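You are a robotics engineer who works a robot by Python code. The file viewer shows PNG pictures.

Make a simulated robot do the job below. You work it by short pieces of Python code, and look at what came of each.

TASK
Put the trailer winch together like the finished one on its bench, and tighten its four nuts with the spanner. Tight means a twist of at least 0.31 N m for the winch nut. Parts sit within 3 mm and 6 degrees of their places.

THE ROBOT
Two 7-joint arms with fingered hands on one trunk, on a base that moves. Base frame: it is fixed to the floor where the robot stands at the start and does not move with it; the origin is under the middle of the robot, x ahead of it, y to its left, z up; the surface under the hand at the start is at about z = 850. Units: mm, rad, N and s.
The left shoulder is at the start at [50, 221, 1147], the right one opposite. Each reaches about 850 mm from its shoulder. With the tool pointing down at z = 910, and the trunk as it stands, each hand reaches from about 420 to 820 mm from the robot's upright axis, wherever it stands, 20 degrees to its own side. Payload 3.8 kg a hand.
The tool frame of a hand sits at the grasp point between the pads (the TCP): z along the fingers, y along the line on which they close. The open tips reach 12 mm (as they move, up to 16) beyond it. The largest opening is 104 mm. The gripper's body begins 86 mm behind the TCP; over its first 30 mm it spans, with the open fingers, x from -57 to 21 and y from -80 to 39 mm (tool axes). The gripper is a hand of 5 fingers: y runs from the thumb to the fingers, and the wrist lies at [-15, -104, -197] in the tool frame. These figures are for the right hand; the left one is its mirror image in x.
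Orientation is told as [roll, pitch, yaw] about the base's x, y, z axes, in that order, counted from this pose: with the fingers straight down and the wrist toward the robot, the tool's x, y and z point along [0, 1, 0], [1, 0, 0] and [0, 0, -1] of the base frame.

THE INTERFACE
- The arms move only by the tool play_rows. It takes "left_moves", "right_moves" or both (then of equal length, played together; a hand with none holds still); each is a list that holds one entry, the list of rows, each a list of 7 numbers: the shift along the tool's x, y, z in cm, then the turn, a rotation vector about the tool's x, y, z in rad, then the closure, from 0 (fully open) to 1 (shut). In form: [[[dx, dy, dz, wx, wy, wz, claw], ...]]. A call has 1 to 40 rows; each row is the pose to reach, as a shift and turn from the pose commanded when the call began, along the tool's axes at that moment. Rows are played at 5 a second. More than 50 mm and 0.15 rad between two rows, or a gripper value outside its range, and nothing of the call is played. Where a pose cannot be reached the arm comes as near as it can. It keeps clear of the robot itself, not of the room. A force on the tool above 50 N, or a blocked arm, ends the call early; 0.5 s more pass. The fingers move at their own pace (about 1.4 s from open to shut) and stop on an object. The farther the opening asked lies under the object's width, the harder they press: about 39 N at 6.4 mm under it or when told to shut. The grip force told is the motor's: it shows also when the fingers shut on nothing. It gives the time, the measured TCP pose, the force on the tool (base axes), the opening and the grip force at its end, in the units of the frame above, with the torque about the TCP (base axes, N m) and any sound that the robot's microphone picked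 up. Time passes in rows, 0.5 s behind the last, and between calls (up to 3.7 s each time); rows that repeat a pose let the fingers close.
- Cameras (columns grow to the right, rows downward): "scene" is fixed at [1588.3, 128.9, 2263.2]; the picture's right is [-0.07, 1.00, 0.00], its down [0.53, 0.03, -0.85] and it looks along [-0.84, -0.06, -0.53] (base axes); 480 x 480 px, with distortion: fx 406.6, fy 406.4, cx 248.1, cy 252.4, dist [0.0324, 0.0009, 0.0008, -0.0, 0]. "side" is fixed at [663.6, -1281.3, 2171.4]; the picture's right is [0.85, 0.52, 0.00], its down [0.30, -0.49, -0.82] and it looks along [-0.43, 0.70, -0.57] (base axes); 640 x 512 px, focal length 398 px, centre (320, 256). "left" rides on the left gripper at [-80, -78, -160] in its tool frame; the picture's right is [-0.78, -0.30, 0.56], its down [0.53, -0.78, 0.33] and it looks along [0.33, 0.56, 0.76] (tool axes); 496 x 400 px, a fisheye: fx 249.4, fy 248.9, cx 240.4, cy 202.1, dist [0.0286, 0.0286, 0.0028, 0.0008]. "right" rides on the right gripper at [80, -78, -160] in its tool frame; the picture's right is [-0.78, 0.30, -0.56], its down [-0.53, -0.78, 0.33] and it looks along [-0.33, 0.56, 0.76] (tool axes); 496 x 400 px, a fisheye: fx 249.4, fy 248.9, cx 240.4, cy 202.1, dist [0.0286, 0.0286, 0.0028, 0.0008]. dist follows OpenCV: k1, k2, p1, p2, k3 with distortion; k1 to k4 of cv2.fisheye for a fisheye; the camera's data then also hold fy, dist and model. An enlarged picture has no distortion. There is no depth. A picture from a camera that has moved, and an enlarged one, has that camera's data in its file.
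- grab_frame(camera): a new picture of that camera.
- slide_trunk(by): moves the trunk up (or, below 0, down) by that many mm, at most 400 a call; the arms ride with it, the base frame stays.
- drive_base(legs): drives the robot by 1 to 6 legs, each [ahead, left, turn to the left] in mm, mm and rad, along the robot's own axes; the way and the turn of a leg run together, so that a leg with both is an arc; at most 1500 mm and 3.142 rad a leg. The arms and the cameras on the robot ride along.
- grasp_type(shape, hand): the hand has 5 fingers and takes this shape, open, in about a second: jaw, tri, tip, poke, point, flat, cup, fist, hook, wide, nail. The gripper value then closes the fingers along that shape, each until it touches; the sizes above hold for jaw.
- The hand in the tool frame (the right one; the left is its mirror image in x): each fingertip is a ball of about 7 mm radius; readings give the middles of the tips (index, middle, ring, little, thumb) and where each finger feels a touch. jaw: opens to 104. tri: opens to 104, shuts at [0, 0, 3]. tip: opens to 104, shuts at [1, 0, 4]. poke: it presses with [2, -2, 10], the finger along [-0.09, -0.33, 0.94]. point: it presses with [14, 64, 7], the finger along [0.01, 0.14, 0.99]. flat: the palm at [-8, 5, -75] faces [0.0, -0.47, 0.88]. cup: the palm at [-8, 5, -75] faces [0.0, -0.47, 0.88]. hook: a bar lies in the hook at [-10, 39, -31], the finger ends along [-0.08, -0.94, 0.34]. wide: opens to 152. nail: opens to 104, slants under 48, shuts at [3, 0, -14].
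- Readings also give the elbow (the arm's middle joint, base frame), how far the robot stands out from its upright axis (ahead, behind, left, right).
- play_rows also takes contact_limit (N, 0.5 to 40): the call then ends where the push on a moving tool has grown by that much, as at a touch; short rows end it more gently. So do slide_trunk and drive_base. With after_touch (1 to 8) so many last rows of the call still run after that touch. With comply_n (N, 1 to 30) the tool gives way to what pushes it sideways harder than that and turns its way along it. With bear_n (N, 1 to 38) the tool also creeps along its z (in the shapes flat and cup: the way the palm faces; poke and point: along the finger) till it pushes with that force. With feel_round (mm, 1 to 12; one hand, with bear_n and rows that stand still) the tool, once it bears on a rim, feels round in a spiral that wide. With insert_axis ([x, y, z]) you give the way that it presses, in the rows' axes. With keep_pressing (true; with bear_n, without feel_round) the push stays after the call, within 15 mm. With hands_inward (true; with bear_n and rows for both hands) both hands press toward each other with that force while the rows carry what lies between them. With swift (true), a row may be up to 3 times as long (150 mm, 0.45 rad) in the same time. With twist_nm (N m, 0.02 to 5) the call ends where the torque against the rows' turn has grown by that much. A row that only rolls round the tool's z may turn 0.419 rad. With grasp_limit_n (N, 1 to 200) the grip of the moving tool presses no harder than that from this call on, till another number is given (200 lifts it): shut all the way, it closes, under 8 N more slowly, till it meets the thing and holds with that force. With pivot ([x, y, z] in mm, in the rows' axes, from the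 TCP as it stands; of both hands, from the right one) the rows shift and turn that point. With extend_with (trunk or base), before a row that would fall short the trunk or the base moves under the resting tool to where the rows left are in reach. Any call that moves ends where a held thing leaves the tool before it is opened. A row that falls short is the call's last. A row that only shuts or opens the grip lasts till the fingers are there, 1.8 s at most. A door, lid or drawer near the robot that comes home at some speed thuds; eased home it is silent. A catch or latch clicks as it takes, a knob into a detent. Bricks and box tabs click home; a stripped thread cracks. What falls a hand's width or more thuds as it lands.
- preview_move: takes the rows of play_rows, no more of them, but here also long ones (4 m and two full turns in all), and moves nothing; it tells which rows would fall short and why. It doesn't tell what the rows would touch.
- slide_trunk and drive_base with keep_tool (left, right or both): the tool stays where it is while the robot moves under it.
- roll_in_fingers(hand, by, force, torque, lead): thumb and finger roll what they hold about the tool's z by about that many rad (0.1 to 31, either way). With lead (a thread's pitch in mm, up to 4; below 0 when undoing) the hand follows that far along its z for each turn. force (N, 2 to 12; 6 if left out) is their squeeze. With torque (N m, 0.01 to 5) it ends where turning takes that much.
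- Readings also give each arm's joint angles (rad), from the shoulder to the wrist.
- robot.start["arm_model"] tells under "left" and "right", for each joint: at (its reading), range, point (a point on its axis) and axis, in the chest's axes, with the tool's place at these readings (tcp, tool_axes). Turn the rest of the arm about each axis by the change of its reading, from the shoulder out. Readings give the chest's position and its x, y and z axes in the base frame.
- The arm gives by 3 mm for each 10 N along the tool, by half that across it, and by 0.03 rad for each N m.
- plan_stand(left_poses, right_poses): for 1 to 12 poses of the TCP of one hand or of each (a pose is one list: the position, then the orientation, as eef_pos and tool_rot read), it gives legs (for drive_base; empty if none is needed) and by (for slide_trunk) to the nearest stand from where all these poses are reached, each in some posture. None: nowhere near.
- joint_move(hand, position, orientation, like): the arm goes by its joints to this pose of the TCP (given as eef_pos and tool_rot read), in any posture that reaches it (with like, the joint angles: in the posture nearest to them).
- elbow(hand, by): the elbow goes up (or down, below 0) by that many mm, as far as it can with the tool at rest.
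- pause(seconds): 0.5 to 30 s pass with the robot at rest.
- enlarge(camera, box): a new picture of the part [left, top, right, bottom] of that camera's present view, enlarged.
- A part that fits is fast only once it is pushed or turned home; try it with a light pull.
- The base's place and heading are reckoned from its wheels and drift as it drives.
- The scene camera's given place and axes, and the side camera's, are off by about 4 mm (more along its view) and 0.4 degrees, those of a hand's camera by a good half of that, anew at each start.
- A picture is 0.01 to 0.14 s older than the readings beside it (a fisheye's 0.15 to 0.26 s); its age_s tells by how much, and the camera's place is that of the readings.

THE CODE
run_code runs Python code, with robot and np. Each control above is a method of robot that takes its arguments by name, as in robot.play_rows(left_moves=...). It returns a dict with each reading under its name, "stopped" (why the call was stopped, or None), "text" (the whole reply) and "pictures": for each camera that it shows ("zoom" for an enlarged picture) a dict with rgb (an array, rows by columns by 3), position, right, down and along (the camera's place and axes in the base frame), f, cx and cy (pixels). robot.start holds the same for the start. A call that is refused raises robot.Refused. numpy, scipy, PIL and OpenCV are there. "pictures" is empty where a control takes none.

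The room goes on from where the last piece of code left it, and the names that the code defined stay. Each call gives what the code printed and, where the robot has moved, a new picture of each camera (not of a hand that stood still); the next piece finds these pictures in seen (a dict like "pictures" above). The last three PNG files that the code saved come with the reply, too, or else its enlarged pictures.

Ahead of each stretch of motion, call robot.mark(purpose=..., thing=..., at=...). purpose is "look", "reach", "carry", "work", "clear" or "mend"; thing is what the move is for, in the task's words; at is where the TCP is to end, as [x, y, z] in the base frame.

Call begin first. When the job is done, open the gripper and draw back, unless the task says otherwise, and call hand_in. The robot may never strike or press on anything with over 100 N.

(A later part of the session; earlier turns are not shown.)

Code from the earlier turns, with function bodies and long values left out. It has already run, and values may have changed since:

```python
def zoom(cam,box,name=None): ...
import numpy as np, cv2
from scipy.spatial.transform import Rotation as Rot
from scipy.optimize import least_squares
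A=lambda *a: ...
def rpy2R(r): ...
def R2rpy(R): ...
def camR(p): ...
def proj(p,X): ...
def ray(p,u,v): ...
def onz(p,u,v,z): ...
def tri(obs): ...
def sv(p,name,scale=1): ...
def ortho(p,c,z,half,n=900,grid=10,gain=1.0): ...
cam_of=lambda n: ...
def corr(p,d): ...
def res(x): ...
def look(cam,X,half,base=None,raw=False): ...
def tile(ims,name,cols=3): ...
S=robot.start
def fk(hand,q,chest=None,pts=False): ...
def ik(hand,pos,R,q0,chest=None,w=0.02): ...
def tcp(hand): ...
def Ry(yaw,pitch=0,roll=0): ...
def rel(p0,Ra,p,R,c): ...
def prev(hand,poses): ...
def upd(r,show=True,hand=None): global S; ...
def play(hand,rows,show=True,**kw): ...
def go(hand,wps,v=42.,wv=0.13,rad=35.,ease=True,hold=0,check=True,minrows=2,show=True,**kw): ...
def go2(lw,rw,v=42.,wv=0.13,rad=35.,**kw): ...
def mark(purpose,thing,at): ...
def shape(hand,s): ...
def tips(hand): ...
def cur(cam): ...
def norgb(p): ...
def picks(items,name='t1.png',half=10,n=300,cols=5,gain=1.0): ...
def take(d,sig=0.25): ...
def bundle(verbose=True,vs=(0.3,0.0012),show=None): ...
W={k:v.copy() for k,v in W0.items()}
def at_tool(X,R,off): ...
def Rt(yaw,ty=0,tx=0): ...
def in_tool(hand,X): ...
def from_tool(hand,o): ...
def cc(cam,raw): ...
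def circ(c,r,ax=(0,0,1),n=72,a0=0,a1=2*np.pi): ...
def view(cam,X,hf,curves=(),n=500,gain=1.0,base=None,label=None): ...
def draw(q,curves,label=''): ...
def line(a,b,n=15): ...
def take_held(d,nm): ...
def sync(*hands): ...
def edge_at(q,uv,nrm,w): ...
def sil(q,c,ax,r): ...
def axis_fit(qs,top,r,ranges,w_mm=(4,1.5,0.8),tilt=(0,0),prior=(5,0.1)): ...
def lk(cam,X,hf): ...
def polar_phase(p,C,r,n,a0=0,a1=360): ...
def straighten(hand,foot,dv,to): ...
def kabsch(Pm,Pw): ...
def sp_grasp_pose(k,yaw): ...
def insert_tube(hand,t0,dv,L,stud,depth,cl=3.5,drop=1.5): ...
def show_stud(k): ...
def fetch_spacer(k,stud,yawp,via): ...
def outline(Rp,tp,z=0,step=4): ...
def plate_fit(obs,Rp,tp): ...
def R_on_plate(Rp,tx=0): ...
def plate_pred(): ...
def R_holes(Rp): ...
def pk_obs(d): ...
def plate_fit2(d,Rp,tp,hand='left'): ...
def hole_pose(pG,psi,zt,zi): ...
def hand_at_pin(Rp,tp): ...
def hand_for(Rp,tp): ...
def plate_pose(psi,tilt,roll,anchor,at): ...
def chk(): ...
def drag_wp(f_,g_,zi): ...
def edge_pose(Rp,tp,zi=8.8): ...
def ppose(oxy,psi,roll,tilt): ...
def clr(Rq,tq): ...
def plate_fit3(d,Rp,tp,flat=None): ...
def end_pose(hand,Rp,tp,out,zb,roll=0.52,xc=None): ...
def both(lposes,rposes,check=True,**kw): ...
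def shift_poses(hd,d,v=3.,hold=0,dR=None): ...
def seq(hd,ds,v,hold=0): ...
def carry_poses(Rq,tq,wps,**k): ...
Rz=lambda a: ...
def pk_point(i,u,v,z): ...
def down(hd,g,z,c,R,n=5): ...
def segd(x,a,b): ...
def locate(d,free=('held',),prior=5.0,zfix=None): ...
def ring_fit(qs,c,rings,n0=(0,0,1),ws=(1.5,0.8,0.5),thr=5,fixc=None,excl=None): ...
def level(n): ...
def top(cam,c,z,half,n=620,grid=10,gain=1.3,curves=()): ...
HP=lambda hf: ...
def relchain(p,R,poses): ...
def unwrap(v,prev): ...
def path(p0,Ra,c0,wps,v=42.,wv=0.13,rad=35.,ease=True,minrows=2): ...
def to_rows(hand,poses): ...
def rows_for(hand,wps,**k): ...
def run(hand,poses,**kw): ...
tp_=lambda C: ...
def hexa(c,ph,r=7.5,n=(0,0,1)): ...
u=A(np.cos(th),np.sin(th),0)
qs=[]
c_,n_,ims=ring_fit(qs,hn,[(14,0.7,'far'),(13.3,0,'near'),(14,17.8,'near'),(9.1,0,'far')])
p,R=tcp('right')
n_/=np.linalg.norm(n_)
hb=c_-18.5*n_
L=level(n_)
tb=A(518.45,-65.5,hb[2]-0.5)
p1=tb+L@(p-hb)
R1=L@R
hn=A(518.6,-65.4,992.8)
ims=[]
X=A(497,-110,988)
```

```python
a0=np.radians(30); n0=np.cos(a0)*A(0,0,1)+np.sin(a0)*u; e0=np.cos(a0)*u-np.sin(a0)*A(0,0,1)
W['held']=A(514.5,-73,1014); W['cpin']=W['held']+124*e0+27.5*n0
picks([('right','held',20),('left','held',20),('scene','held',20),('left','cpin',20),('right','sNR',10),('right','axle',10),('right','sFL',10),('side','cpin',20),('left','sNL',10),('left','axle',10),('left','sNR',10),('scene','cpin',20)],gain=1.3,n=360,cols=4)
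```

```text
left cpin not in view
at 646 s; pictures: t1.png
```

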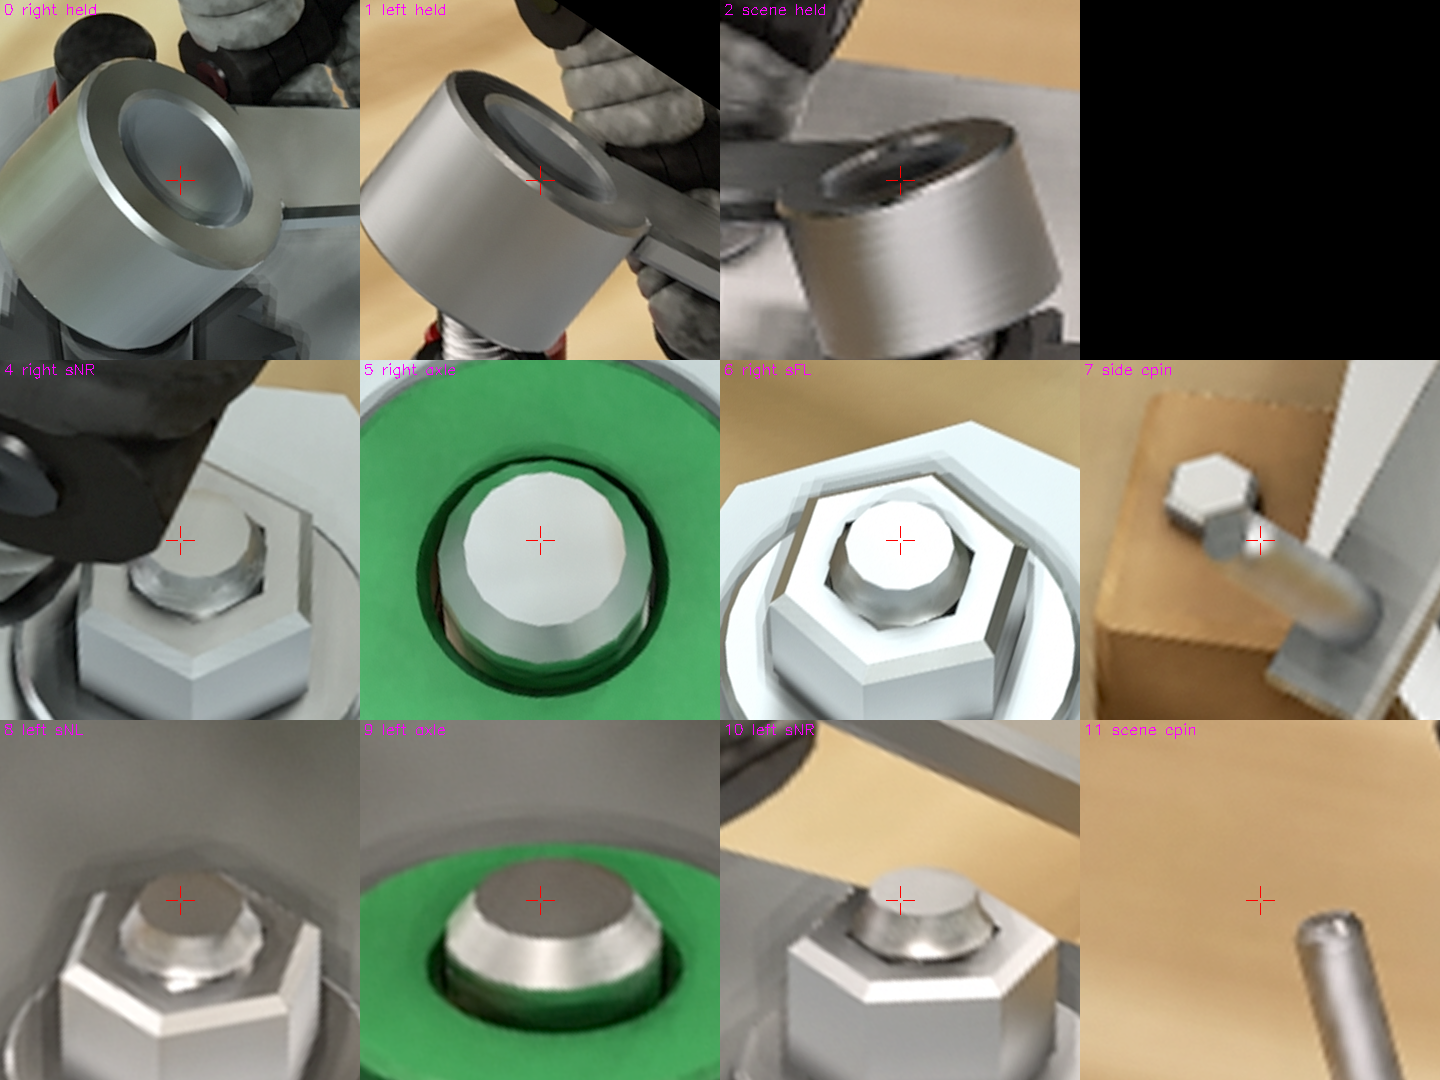

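```python
locate({0:(186,160),1:(550,148),2:(898,165),4:(198,533),5:(545,549),6:(900,545),7:(1224,536),8:(192,903),9:(554,898),10:(924,892),11:(1329,920)},free=('held','cpin'),prior=15)
hn=W['held']; d=W['cpin']-hn; print(d,np.linalg.norm(d))
def crank_axes(h,cp,n_hint):
    d=cp-h; d/=np.linalg.norm(d); s=np.cross(n_hint,d); s/=np.linalg.norm(s); m=np.cross(d,s); b=np.arctan2(27.5,124.6)
    e=np.cos(b)*d-np.sin(b)*m; n=np.sin(b)*d+np.cos(b)*m
    return e,s,n
e1,s1,n1=crank_axes(hn,W['cpin'],A(0,0,1)); print(e1,n1,np.degrees(np.arcsin(-e1[2])),np.degrees(np.arctan2(e1[1],e1[0])))
qs=[view(c,hn-8*n1,26,[],n=520,gain=1.2)[1] for c in ['right','left','scene']]
c_,n_,ims=ring_fit(qs,hn,[(14,0.7,'far'),(13.3,0,'near'),(14,17.8,'near'),(9.1,0,'far')],n0=n1/n1[2])
tile(ims,'t2.png',3)
e2,s2,n2=crank_axes(c_,W['cpin'],n_); print(e2,s2,n2)
print('bore low edge',c_-18.5*n2+8.3*e2,'rim low',c_-18.5*n2+13.5*e2,'far edge',c_-18.5*n2-8.3*e2)
```

```text
left view [-0.05 -1.1   1.24] [2.2  0.82 0.47]
right view [-0.29 -0.24  0.65] [-2.28  1.39  0.73]
res(sigma) [0.3 0.3 0.7 0.3 0.1 0.1 0.2 0.2 0.6 0.  0.1]
held [ 514.76  -73.25 1017.13] moved [ 0.26 -0.25  3.13]
cpin [ 457.99 -176.31  968.68] moved [-5.32  6.48 -7.13]
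[ -56.77 -103.06  -48.45] 127.24682996015844
[-0.4  -0.72 -0.57] [-0.28 -0.5   0.82] 34.82457695629777 -118.84945710504311
centre [ 514.43  -73.14 1016.7 ] axis [-0.418, -0.432, 0.799] median res 0.13
[-0.36 -0.74 -0.57] [ 0.84 -0.53  0.15] [-0.41 -0.42  0.81]
bore low edge [519.   -71.55 997.01] rim low [517.11 -75.4  994.07] far edge [ 525.05  -59.27 1006.41]
at 646 s; pictures: t2.png
```

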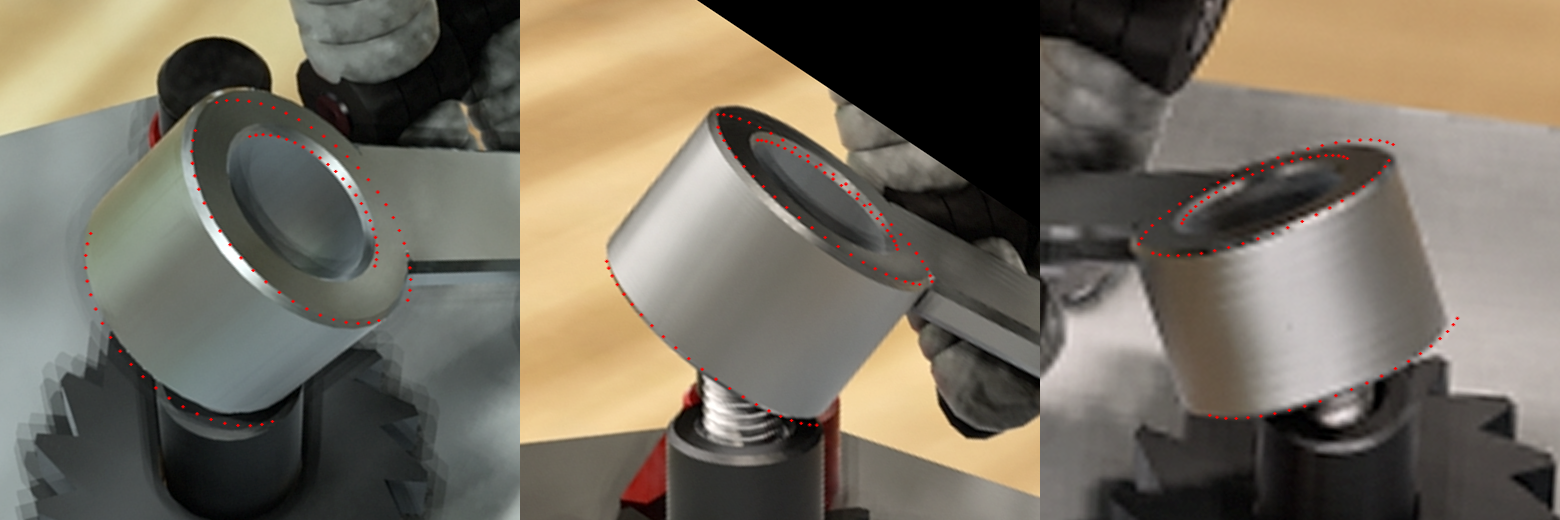

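```python
src='''
def cyl_fit(qs,c,n0,rings,sils,ws=(1.5,1.0,0.6,0.4),thr=5,starts=8,seed=0):
    """rings (r,depth,part); sils (r,d0,d1). Returns centre of the top, axis, pictures."""
    c=A(c); n0=A(n0)/np.linalg.norm(n0); a1=np.cross(n0,[0,1,0.]); a1/=np.linalg.norm(a1); a2=np.cross(n0,a1); rng=np.random.default_rng(seed)
    def ax(x): n=n0+x[3]*a1+x[4]*a2; return n/np.linalg.norm(n)
    def mod(x,q):
        n=ax(x); C=c+x[:3]; d=q['position']-C; d=d-n*(d@n); D=np.linalg.norm(d); d/=D; e=np.cross(n,d); P=[];N=[]
        def add(f,t):
            u=f(t); g=f(t+1e-3)-u; g/=np.linalg.norm(g,axis=1)[:,None]; P.append(u); N.append(np.c_[g[:,1],-g[:,0]])
        for r,dz,part in rings:
            t={'all':np.linspace(0,2*np.pi,40,endpoint=False),'near':np.linspace(-1.25,1.25,22),'far':np.pi+np.linspace(-1.35,1.35,24)}[part]
            add(lambda t: proj(q,C-n*dz+r*(np.cos(t)[:,None]*d+np.sin(t)[:,None]*e)),t)
        for r,d0,d1 in sils:
            for sg in (-1,1):
                w=r*(r/D*d+sg*np.sqrt(1-(r/D)**2)*e); add(lambda t: proj(q,C+w-t[:,None]*n),np.linspace(d0,d1,16))
        return np.vstack(P),np.vstack(N)
    best=None
    for k in range(starts):
        x=np.r_[rng.normal(0,0.5,3),rng.normal(0,0.07,2)]*(k>0)
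        for w in ws:
            E=[]
            for q in qs:
                sc=q['f']/np.linalg.norm(c-q['position']); u,nr=mod(x,q); e,g=edge_at(q,u,nr,w*sc); E.append((e,nr,sc,g>thr))
            def f(x): return np.concatenate([np.sum((mod(x,q)[0]-e)*nr,1)/sc*ok for q,(e,nr,sc,ok) in zip(qs,E)]+[x[:3]*0.06,x[3:]*1.5])
            s=least_squares(f,x,loss='cauchy',f_scale=0.2); x=s.x
        ok=np.concatenate([e[3] for e in E]); score=np.mean(ok*np.exp(-(s.fun[:-5]/0.15)**2))
        if best is None or score>best[0]: best=(score,x.copy())
    x=best[1]; ims=[]
    for q in qs:
        im=q['rgb'].copy()
        for u in mod(x,q)[0]: cv2.circle(im,(int(u[0]*16),int(u[1]*16)),16,(255,0,0),-1,cv2.LINE_AA,4)
        ims.append(im)
    print('centre',c+x[:3],'axis',ax(x).round(3).tolist(),'score',round(best[0],2))
    return c+x[:3],ax(x),ims
HUB=([(14,0.7,'far'),(13.3,0,'near'),(14,17.8,'near'),(9.1,0,'all')],[(14,2,16.5)])
'''
exec(src); open('geo.py','a').write(src)
c_,n_,ims=cyl_fit(qs,hn,n1,*HUB,starts=14)
tile(ims,'t2.png',3)
e2,s2,n2=crank_axes(c_,W['cpin'],n_); print(e2,s2,n2)
print('bore low edge',c_-18.5*n2+8.3*e2,'rim low',c_-18.5*n2+13.5*e2,'far edge',c_-18.5*n2-8.3*e2)
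```

```text
centre [ 514.95  -73.69 1017.06] axis [-0.457, -0.385, 0.801] score 0.64
[-0.36 -0.74 -0.57] [ 0.81 -0.55  0.2 ] [-0.46 -0.39  0.8 ]
bore low edge [520.46 -72.65 997.58] rim low [518.6  -76.51 994.63] far edge [ 526.41  -60.34 1006.98]
at 646 s; pictures: t2.png
```

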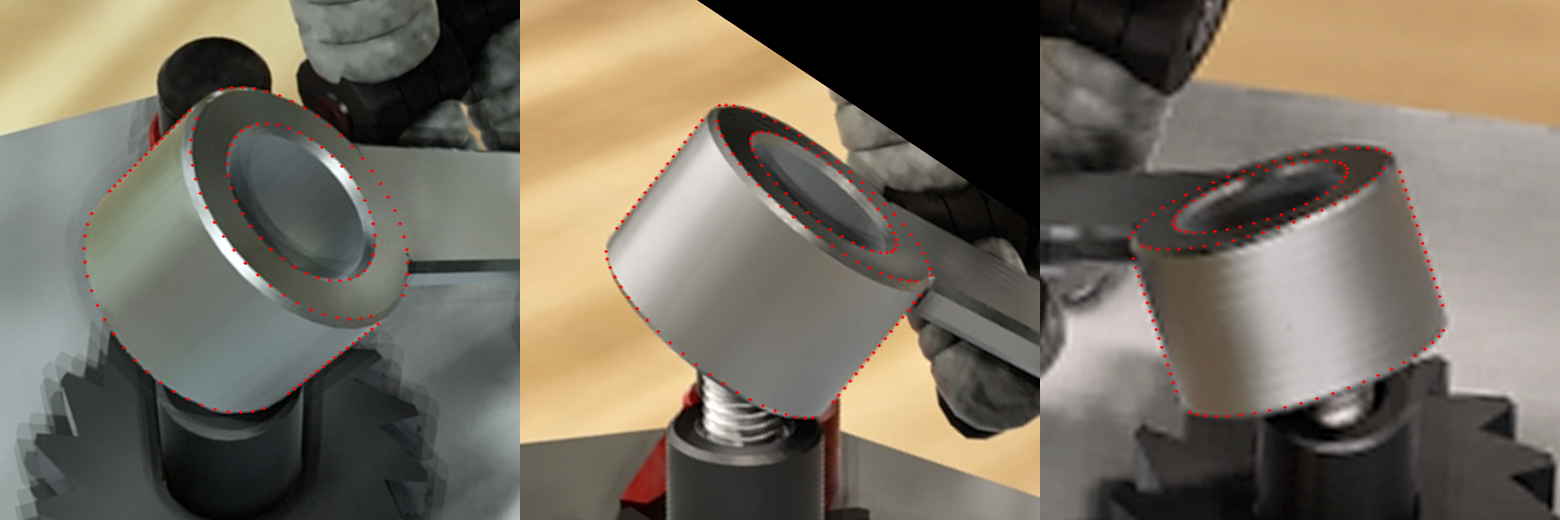

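```python
TUBE=A(518.5,-65.5,993.4)
def hub_clear(cb,n):
    """least gap between the hub (bottom centre cb, axis n) and pin / tube"""
    t=np.linspace(0,2*np.pi,72,endpoint=False); P=[]
    for c0_,r,z in [(W['pin'],3,1005.8)]+[(W['pin'],4,z) for z in np.arange(993.5,1005,1.0)]+[(TUBE,7.4,993.4),(TUBE,6,993.4),(TUBE,4.5,993.4)]+[(TUBE,8,z) for z in (992.8,992,991,990)]:
        P.append(np.c_[c0_[0]+r*np.cos(t),c0_[1]+r*np.sin(t),np.full(72,z)])
    P=np.vstack(P)-cb; h=P@n; r=np.linalg.norm(P-h[:,None]*n,axis=1)
    a=np.maximum(8.3-r,r-14); b=np.maximum(-h,h-18.5)
    d=np.where((a>0)&(b>0),np.hypot(a,b),np.maximum(a,b)); return d.min()
p,R=tcp('right'); cb=c_-18.5*n_; print('now',hub_clear(cb,n_))
rv=Rot.from_matrix(level(n_)).as_rotvec(); ang=np.linalg.norm(rv); wdir=A(n_[0],n_[1],0)/np.hypot(n_[0],n_[1])
tb=TUBE+1.0*wdir+[0,0,3.6]; fr=1-np.radians(6)/ang
ps=[]
for s in np.r_[0.04,0.12,np.linspace(0.24,0.88,6),0.96,1.0]:
    L=Rot.from_rotvec(rv*fr*s).as_matrix(); c1=cb+(tb-cb)*s+A(0,0,1.2)*np.sin(np.pi*min(1,s*1.0))
    ps.append((c1+L@(p-cb),L@R,1.0)); print(round(s,2),hub_clear(c1,L@n_).round(1),end=' | ')
print(); print(ps[-1][0],R2rpy(ps[-1][1]))
print(robot.preview_move(right_moves=[to_rows('right',ps)])['text'])
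L=level(n_); print(robot.preview_move(right_moves=[to_rows('right',ps+[(TUBE-[0,0,19]+L@(p-cb),L@R,1.0)])])['text'])
```

```text
now -0.861479435391642
0.04 -0.7 | 0.12 -0.2 | 0.24 0.5 | 0.37 1.3 | 0.5 2.1 | 0.62 2.5 | 0.75 2.5 | 0.88 2.4 | 0.96 2.3 | 1.0 2.2 | 
[ 494.18 -101.49 1009.11] [-0.53  0.2  -0.48]
every row is in reach
right fingertips at the last pose, as now bent (base frame): [[506.0, -101.0, 1000.0], [503.0, -118.0, 1007.0], [509.0, -97.0, 1077.0], [507.0, -104.0, 1088.0], [485.0, -98.0, 1008.0]]
every row is in reach
right fingertips at the last pose, as now bent (base frame): [[507.0, -100.0, 981.0], [505.0, -116.0, 989.0], [516.0, -91.0, 1057.0], [515.0, -98.0, 1068.0], [486.0, -96.0, 990.0]]
at 646 s; pictures: scene, side
```

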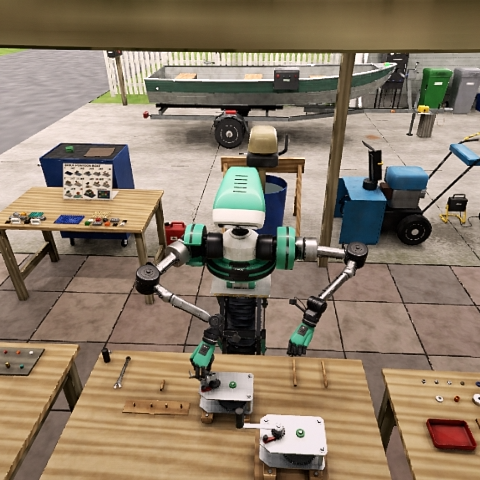

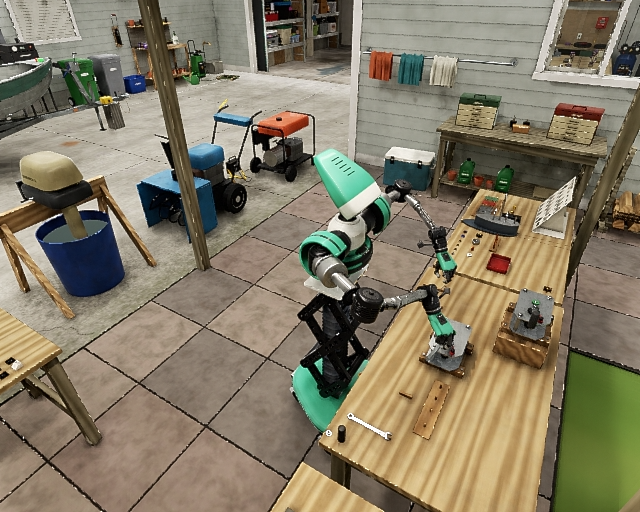

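```python
ps=[]
for s in (1-np.cos(np.linspace(0,np.pi,17)[1:]))/2:
    L=Rot.from_rotvec(rv*fr*s).as_matrix(); c1=cb+(tb-cb)*s+A(0,0,1.2)*np.sin(np.pi*s)
    ps.append((c1+L@(p-cb),L@R,1.0))
oH=R.T@(c_-p); oP=R.T@(W['cpin']-p); nH=R.T@n_
mark('mend','crank',ps[-1][0])
r=run('right',ps+[ps[-1]],contact_limit=4)
print(S['right_fingertips'])
p2,R2=tcp('right'); W['held']=p2+R2@oH; W['cpin']=p2+R2@oP
ims=[]; X=A(505,-95,1000)
for c,hf in [('right',55),('left',55),('scene',70),('side',80)]:
    try: im,q=view(c,X,hf,[circ(W['held'],14,ax=R2@nH,n=36)],n=640,gain=1.3); ims.append(im)
    except Exception as e: print(c,e); ims.append(cv2.resize(cur(c)['rgb'],(640,640)))
tile(ims,'t1.png',2)
```

```text
R t 649.9 pos [496.2, -102.2, 1008.9] rot [-0.53, 0.206, -0.478] F [0.0, -0.5, -1.5] T [0.0, 0.03, 0.0] w 12.5 gf 10.9
    right_touch: [[6.8, 11.6, -7.4], [-8.2, 10.2, 4.1], -, -, [-1.0, -6.2, 2.6]] | right joints allow a turn about the tool's z of: [1.047, -1.047]
[[8.1, 10.6, 1.2], [-9.4, 13.5, 4.7], [-24.8, -4.9, -65.3], [-37.5, -6.3, -69.6], [-0.5, -11.2, 1.8]]
at 650 s; pictures: scene, right, side, t1.png
```

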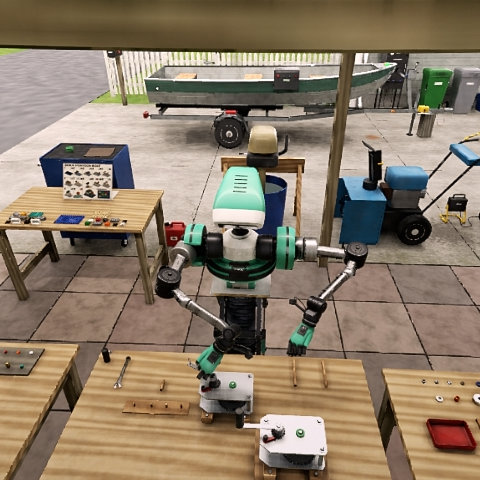

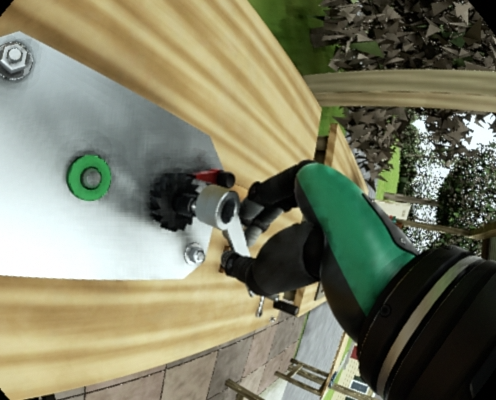

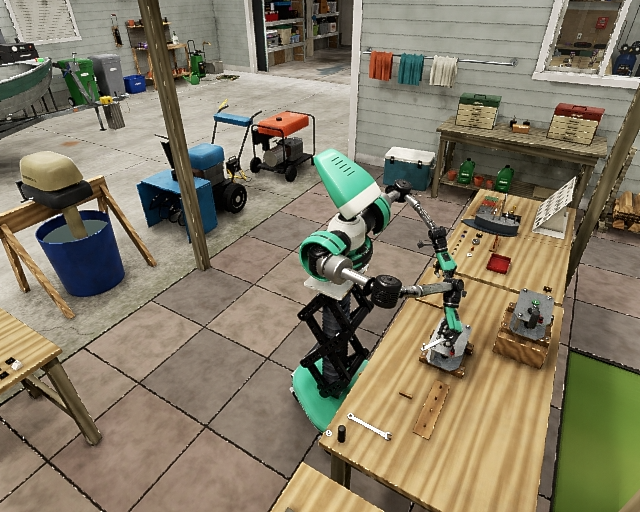

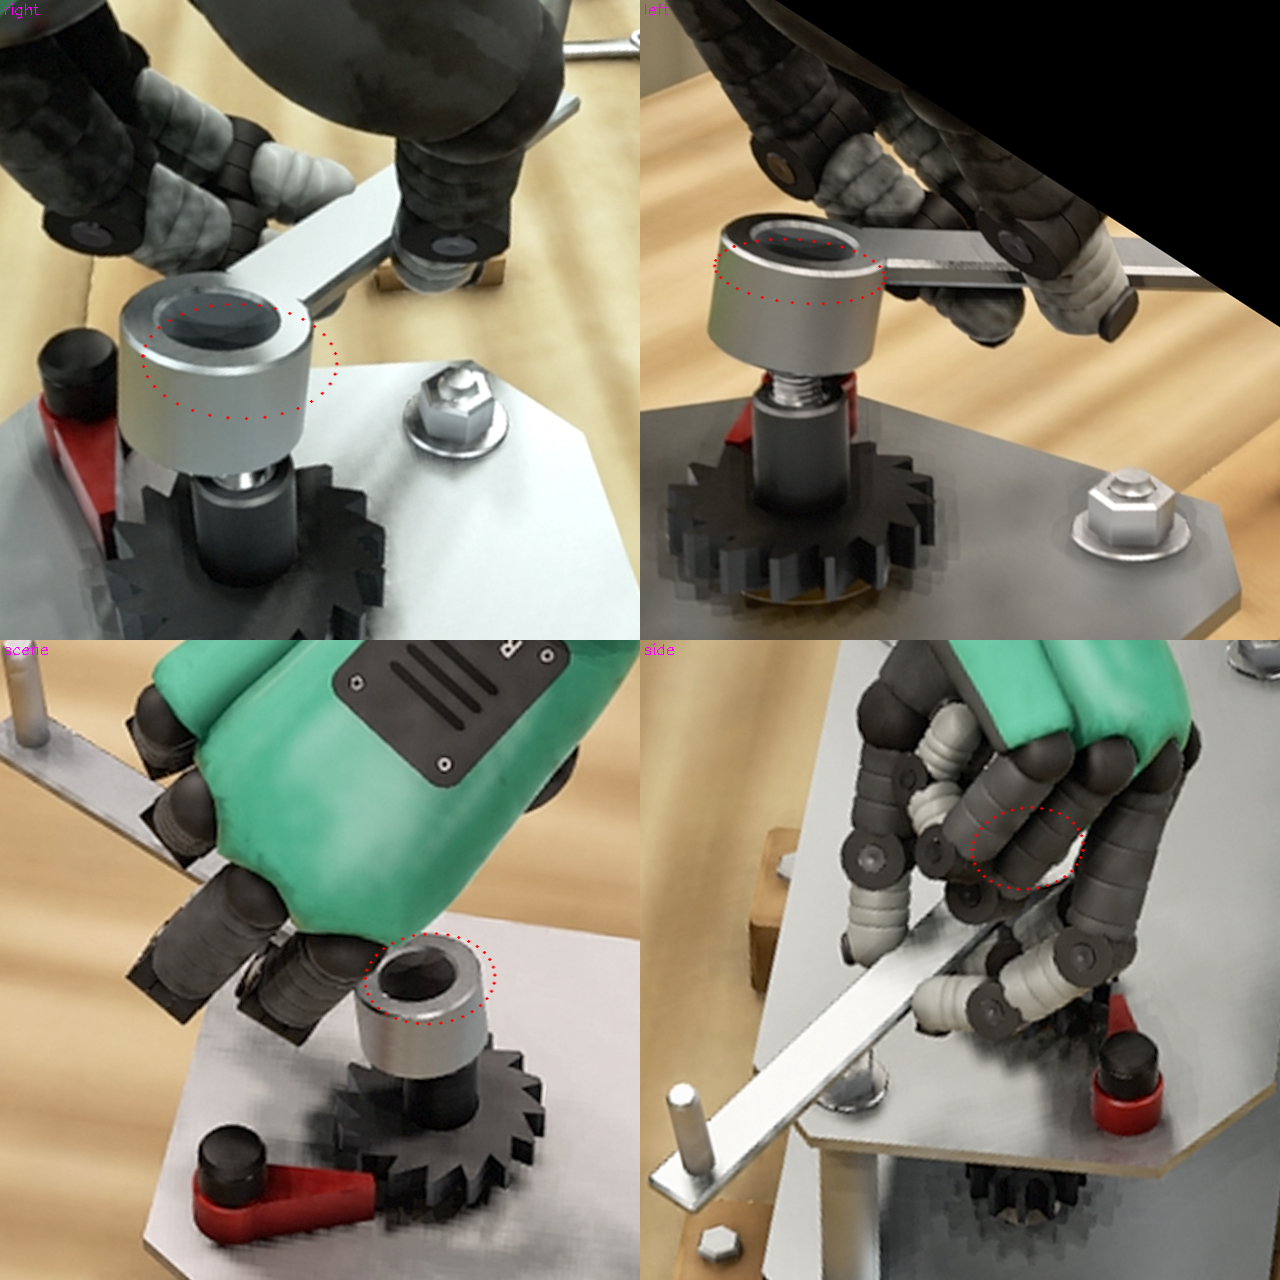

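```python
W['held']=A(521,-67,1019.5); W['cpin']=W['cpin']+[0,0,-5]; W['tube']=TUBE.copy()
picks([('right','held',18),('left','held',18),('scene','held',18),('right','tube',12),('right','sNR',10),('right','axle',10),('right','sFL',10),('side','cpin',20),('left','sNL',10),('left','axle',10),('left','sNR',10),('scene','cpin',20)],gain=1.3,n=360,cols=4)
```

```text
at 650 s; pictures: t1.png
```

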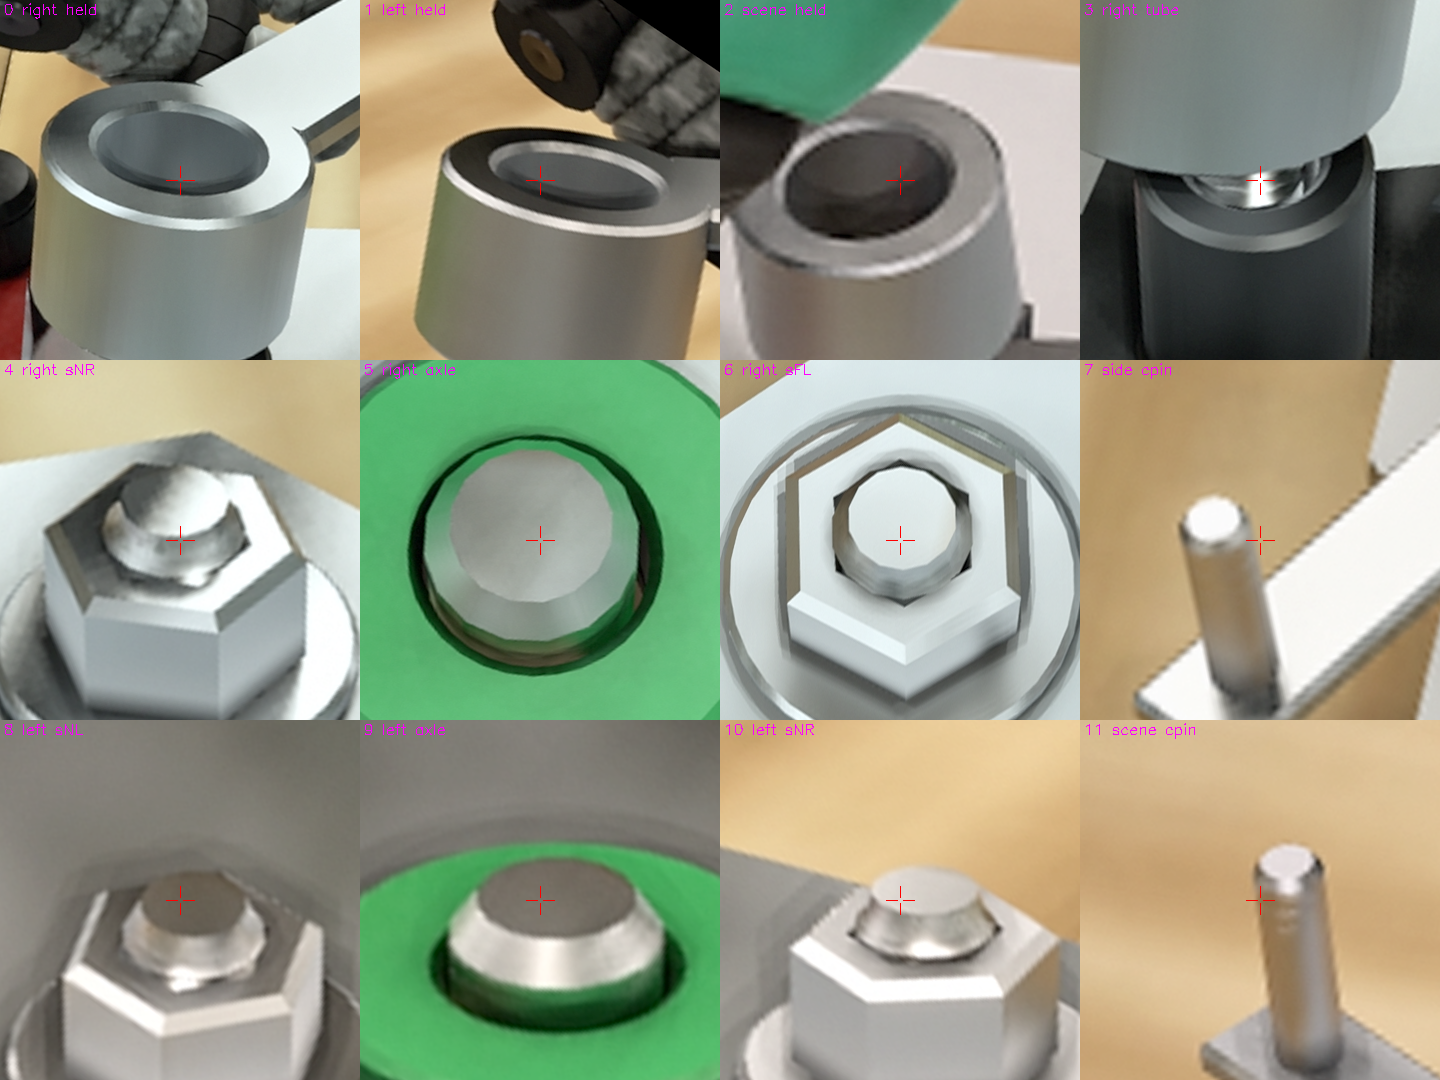

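```python
locate({0:(180,148),1:(579,175),2:(866,180),4:(175,501),5:(531,526),6:(902,518),7:(1213,519),8:(194,903),9:(555,898),10:(926,890),11:(1287,860)},free=('held','cpin'),prior=15)
hn=W['held']; e1,s1,n1=crank_axes(hn,W['cpin'],A(0,0,1)); print(e1,n1,np.degrees(np.arcsin(-e1[2])),np.degrees(np.arctan2(e1[1],e1[0])))
qs=[view(c,hn-14*n1,30,[],n=560,gain=1.3)[1] for c in ['right','left','scene']]
c_,n_,ims=cyl_fit(qs,hn,n1,*HUB,starts=8)
TB=([(8,0.6,'near'),(7.4,0,'near')],[(8,1.5,12)])
t_,tn_,ims2=cyl_fit(qs,TUBE,A(0,0,1),*TB,starts=3)
tile(ims+ims2,'t2.png',3)
cb=c_-18.5*n_; print('hub bottom',cb,'rel tube',cb-t_,hub_clear(cb,n_))
```

```text
left view [-0.12 -1.19  1.42] [2.32 0.9  0.16]
right view [-1.51  0.68  1.75] [-3.07  3.44 -1.22]
res(sigma) [0.5 0.4 0.4 0.5 0.1 0.1 0.4 0.2 0.9 0.1 0.4]
held [ 520.57  -70.68 1018.35] moved [-0.43 -3.68 -1.15]
cpin [ 448.57 -175.28 1025.54] moved [-5.69  1.49  0.91]
[-0.56 -0.81 -0.16] [-0.09 -0.13  0.99] 9.207126241583243 -124.54065768026688
centre [ 520.64  -70.71 1018.48] axis [-0.113, -0.125, 0.986] score 0.63
centre [518.53 -65.66 993.13] axis [0.008, -0.005, 1.0] score 0.5
hub bottom [ 522.73  -68.39 1000.25] rel tube [ 4.2  -2.73  7.12] -0.7155433771537449
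at 650 s; pictures: t2.png
```

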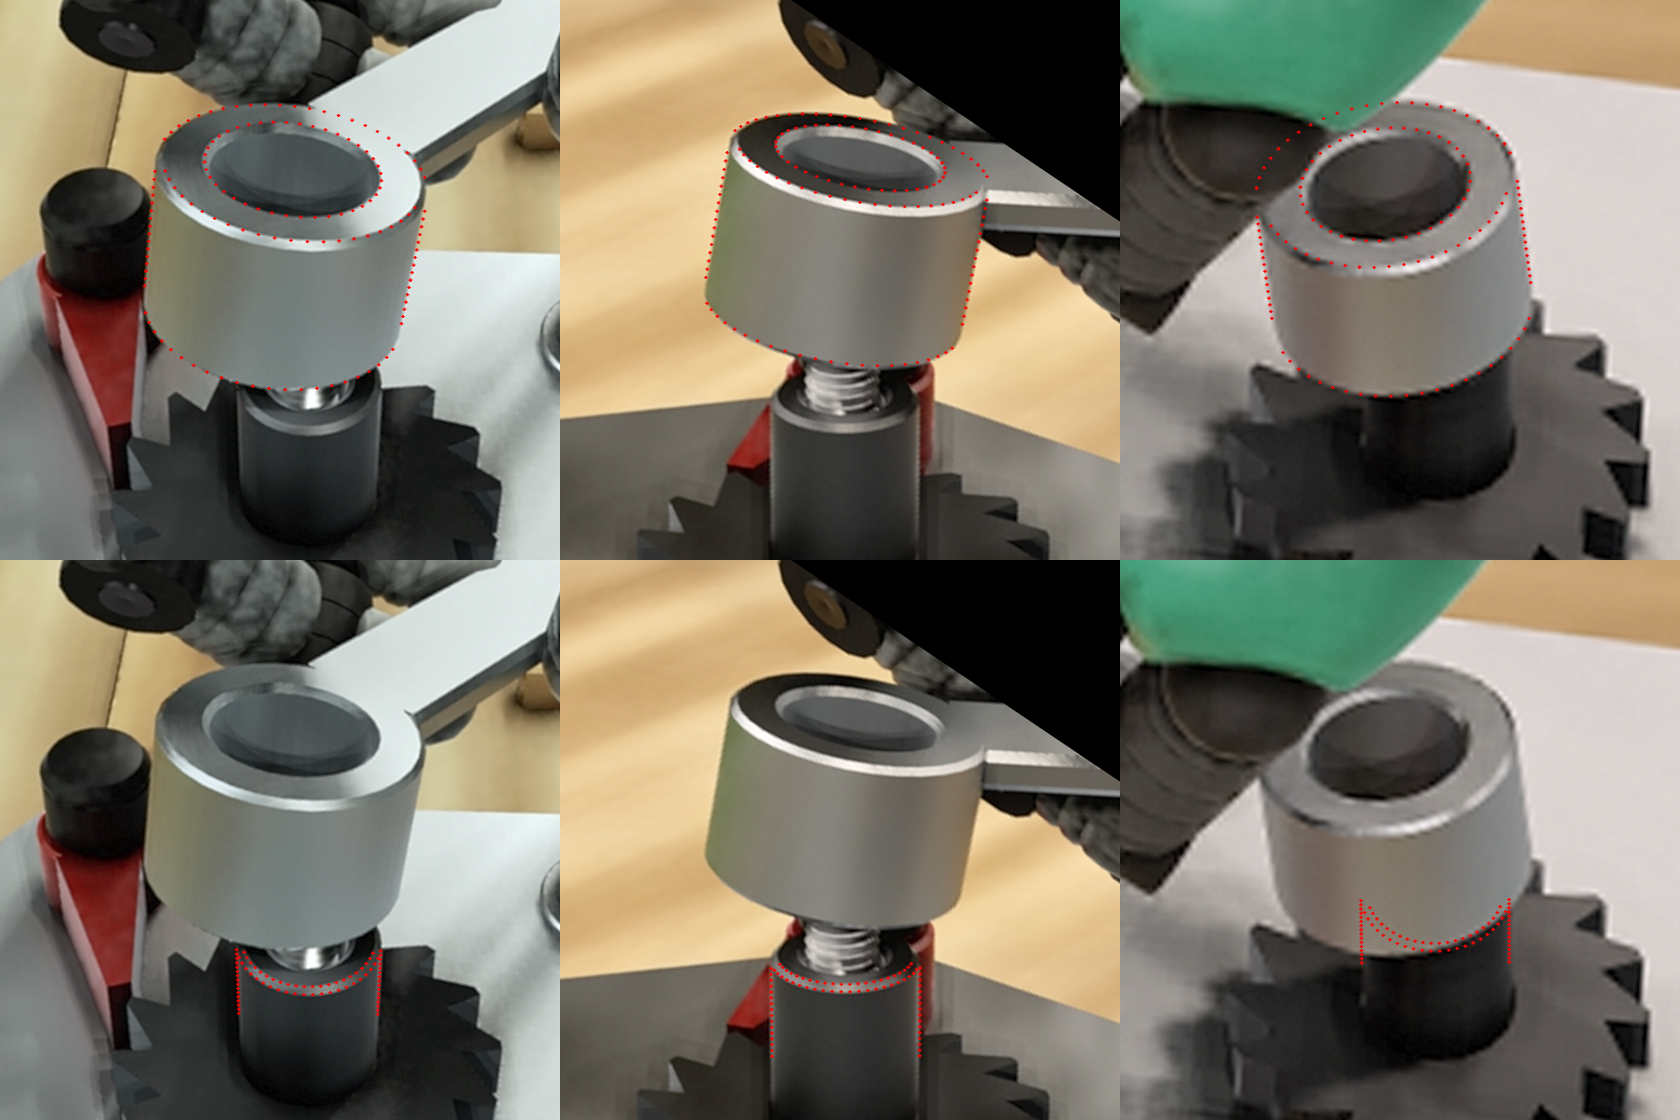

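```python
TUBE=A(518.53,-65.66,993.2)
def hub_move(c_,n_,tb,tilt_left,wdir=None,n=6):
    p,R=tcp('right'); cb=c_-18.5*n_
    w=A(n_[0],n_[1],0)/np.hypot(n_[0],n_[1]) if wdir is None else A(wdir)
    nt=A(0,0,np.cos(tilt_left))+np.sin(tilt_left)*w; ax=np.cross(n_,nt); rv=ax/max(np.linalg.norm(ax),1e-9)*np.arcsin(np.linalg.norm(ax))
    ps=[]
    for s in (1-np.cos(np.linspace(0,np.pi,n+1)[1:]))/2:
        L=Rot.from_rotvec(rv*s).as_matrix(); c1=cb+(tb-cb)*s; ps.append((c1+L@(p-cb),L@R,1.0))
    return ps,tb+18.5*nt,nt
def hub_meas(c0,n0,cams=('right','left','scene')):
    """hub against the tube, each view pinned on the tube"""
    qs=[view(c,c0-14*n0,30,[],n=560,gain=1.3)[1] for c in cams]
    return qs
ps,cp,npred=hub_move(c_,n_,TUBE+[-0.4,-0.4,3.6],np.radians(5))
mark('mend','crank',ps[-1][0])
r=run('right',ps+[ps[-1]],contact_limit=3); print(S['right_fingertips'])
W['held']=cp
picks([('right','held',18),('left','held',18),('scene','held',18),('right','tube',12),('right','sNR',10),('right','axle',10),('right','sFL',10),('left','tube',12),('left','sNL',10),('left','axle',10),('left','sNR',10)],gain=1.3,n=360,cols=4)
```

```text
R t 651.4 pos [492.6, -101.0, 1009.3] rot [-0.609, 0.222, -0.496] F [0.4, 0.3, -0.9] T [-0.01, -0.04, 0.01] w 12.8 gf 11.1
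    right_touch: [[6.3, 12.9, -7.7], [-8.8, 8.7, 4.1], -, -, [-1.1, -6.0, 2.0]] | right joints allow a turn about the tool's z of: [0.873, -1.047]
[[7.4, 10.3, 3.0], [-10.3, 13.0, 2.8], [-24.8, -4.9, -65.3], [-37.5, -6.3, -69.6], [1.3, -11.2, 2.9]]
at 651 s; pictures: scene, right, side, t1.png
```

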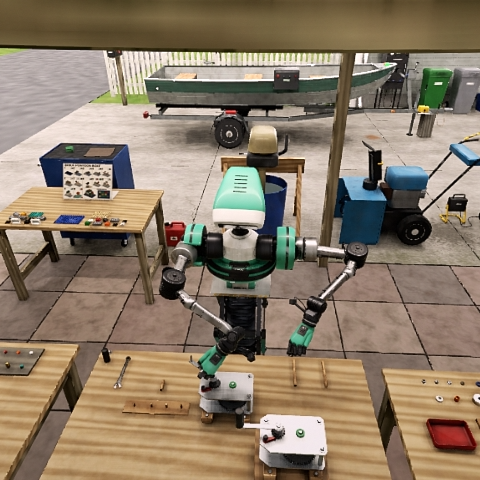

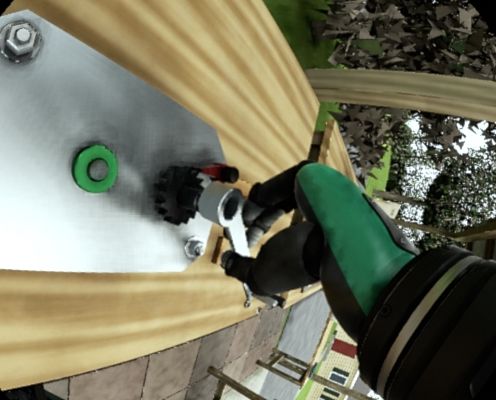

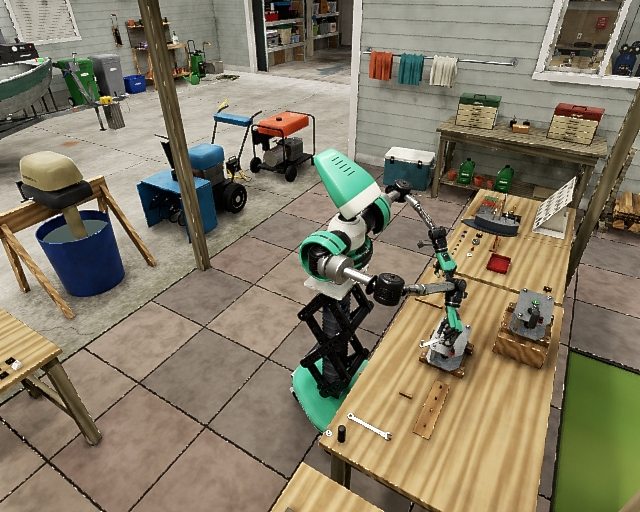

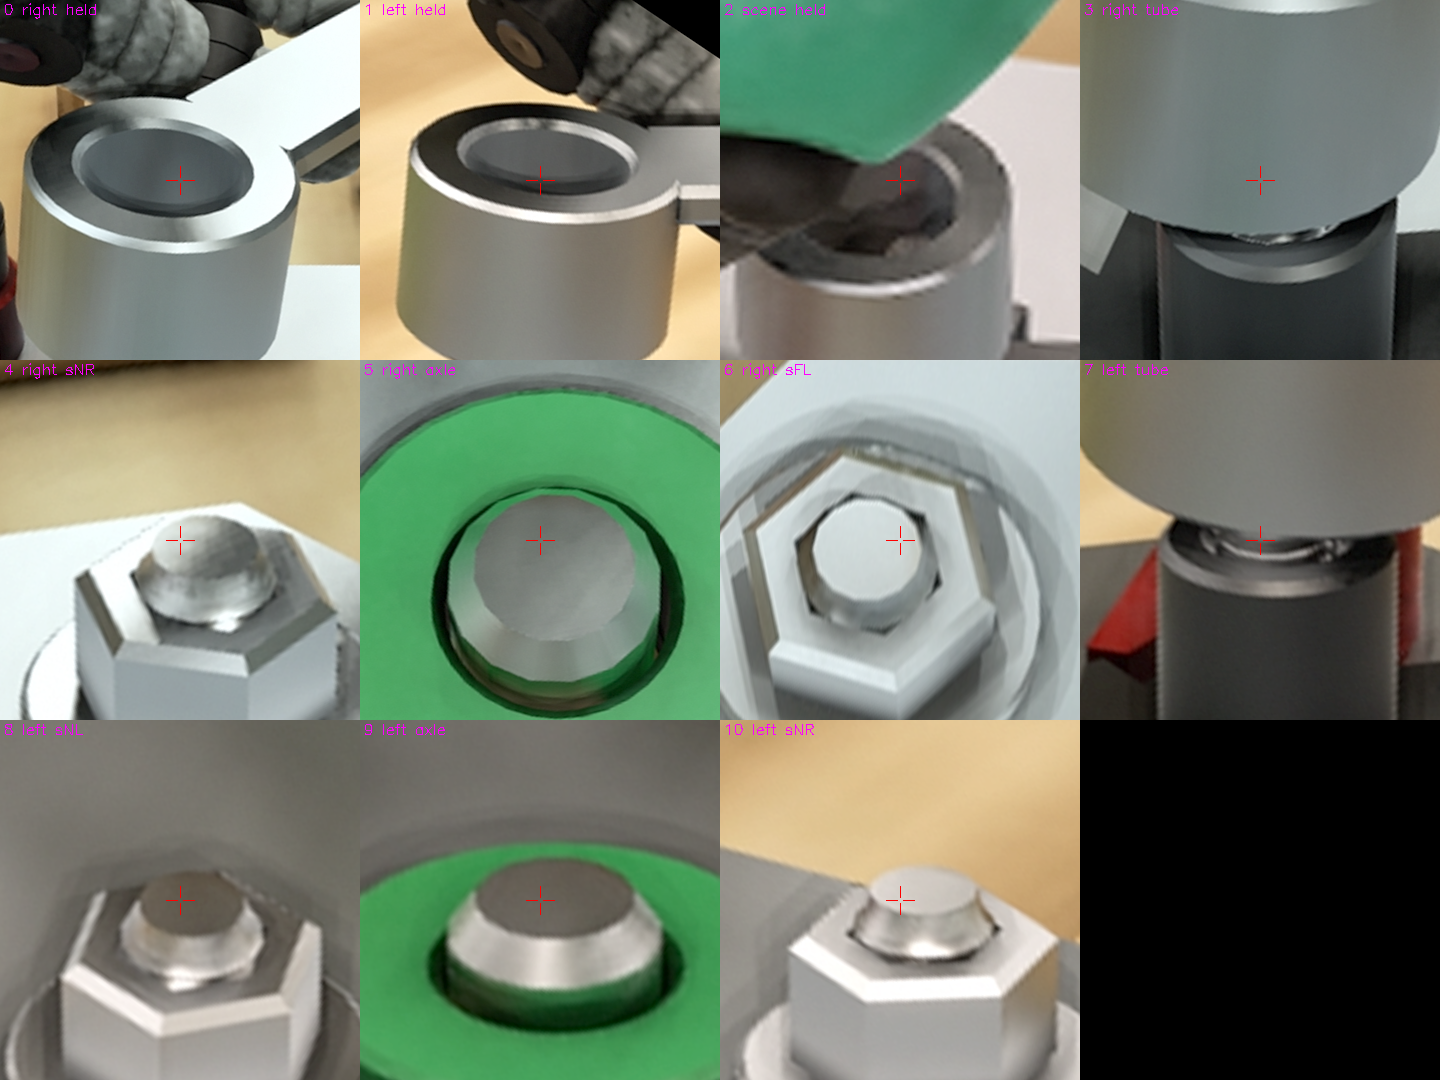

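```python
locate({0:(162,166),1:(548,154),2:(868,196),4:(206,544),5:(555,567),6:(867,547),8:(193,903),9:(554,898),10:(925,890)},free=('held',),prior=15)
hn=W['held']
qs=[view(c,hn-14*npred,30,[],n=560,gain=1.3)[1] for c in ['right','left','scene']]
c_,n_,ims=cyl_fit(qs,hn,npred,*HUB,starts=8)
t_,tn_,ims2=cyl_fit(qs[:2],TUBE,A(0,0,1),*TB,starts=3)
tile(ims+ims2,'t2.png',3)
cb=c_-18.5*n_; print('hub bottom',cb,'rel tube',cb-t_,hub_clear(cb,n_))
```

```text
left view [-0.11 -1.19  1.69] [ 1.84  0.76 -0.05]
right view [ 0.53 -0.15  2.06] [-2.95 -0.53 -0.66]
res(sigma) [0.7 0.5 0.8 0.8 0.4 0.2 0.2 0.9 0.1]
held [ 519.79  -70.1  1015.7 ] moved [ 2.74 -2.84  0.47]
centre [ 519.67  -69.85 1015.79] axis [-0.099, -0.029, 0.995] score 0.59
centre [518.34 -65.3  993.42] axis [-0.001, 0.001, 1.0] score 0.7
hub bottom [521.5  -69.32 997.38] rel tube [ 3.16 -4.02  3.96] -0.5102825985168877
at 651 s; pictures: t2.png
```

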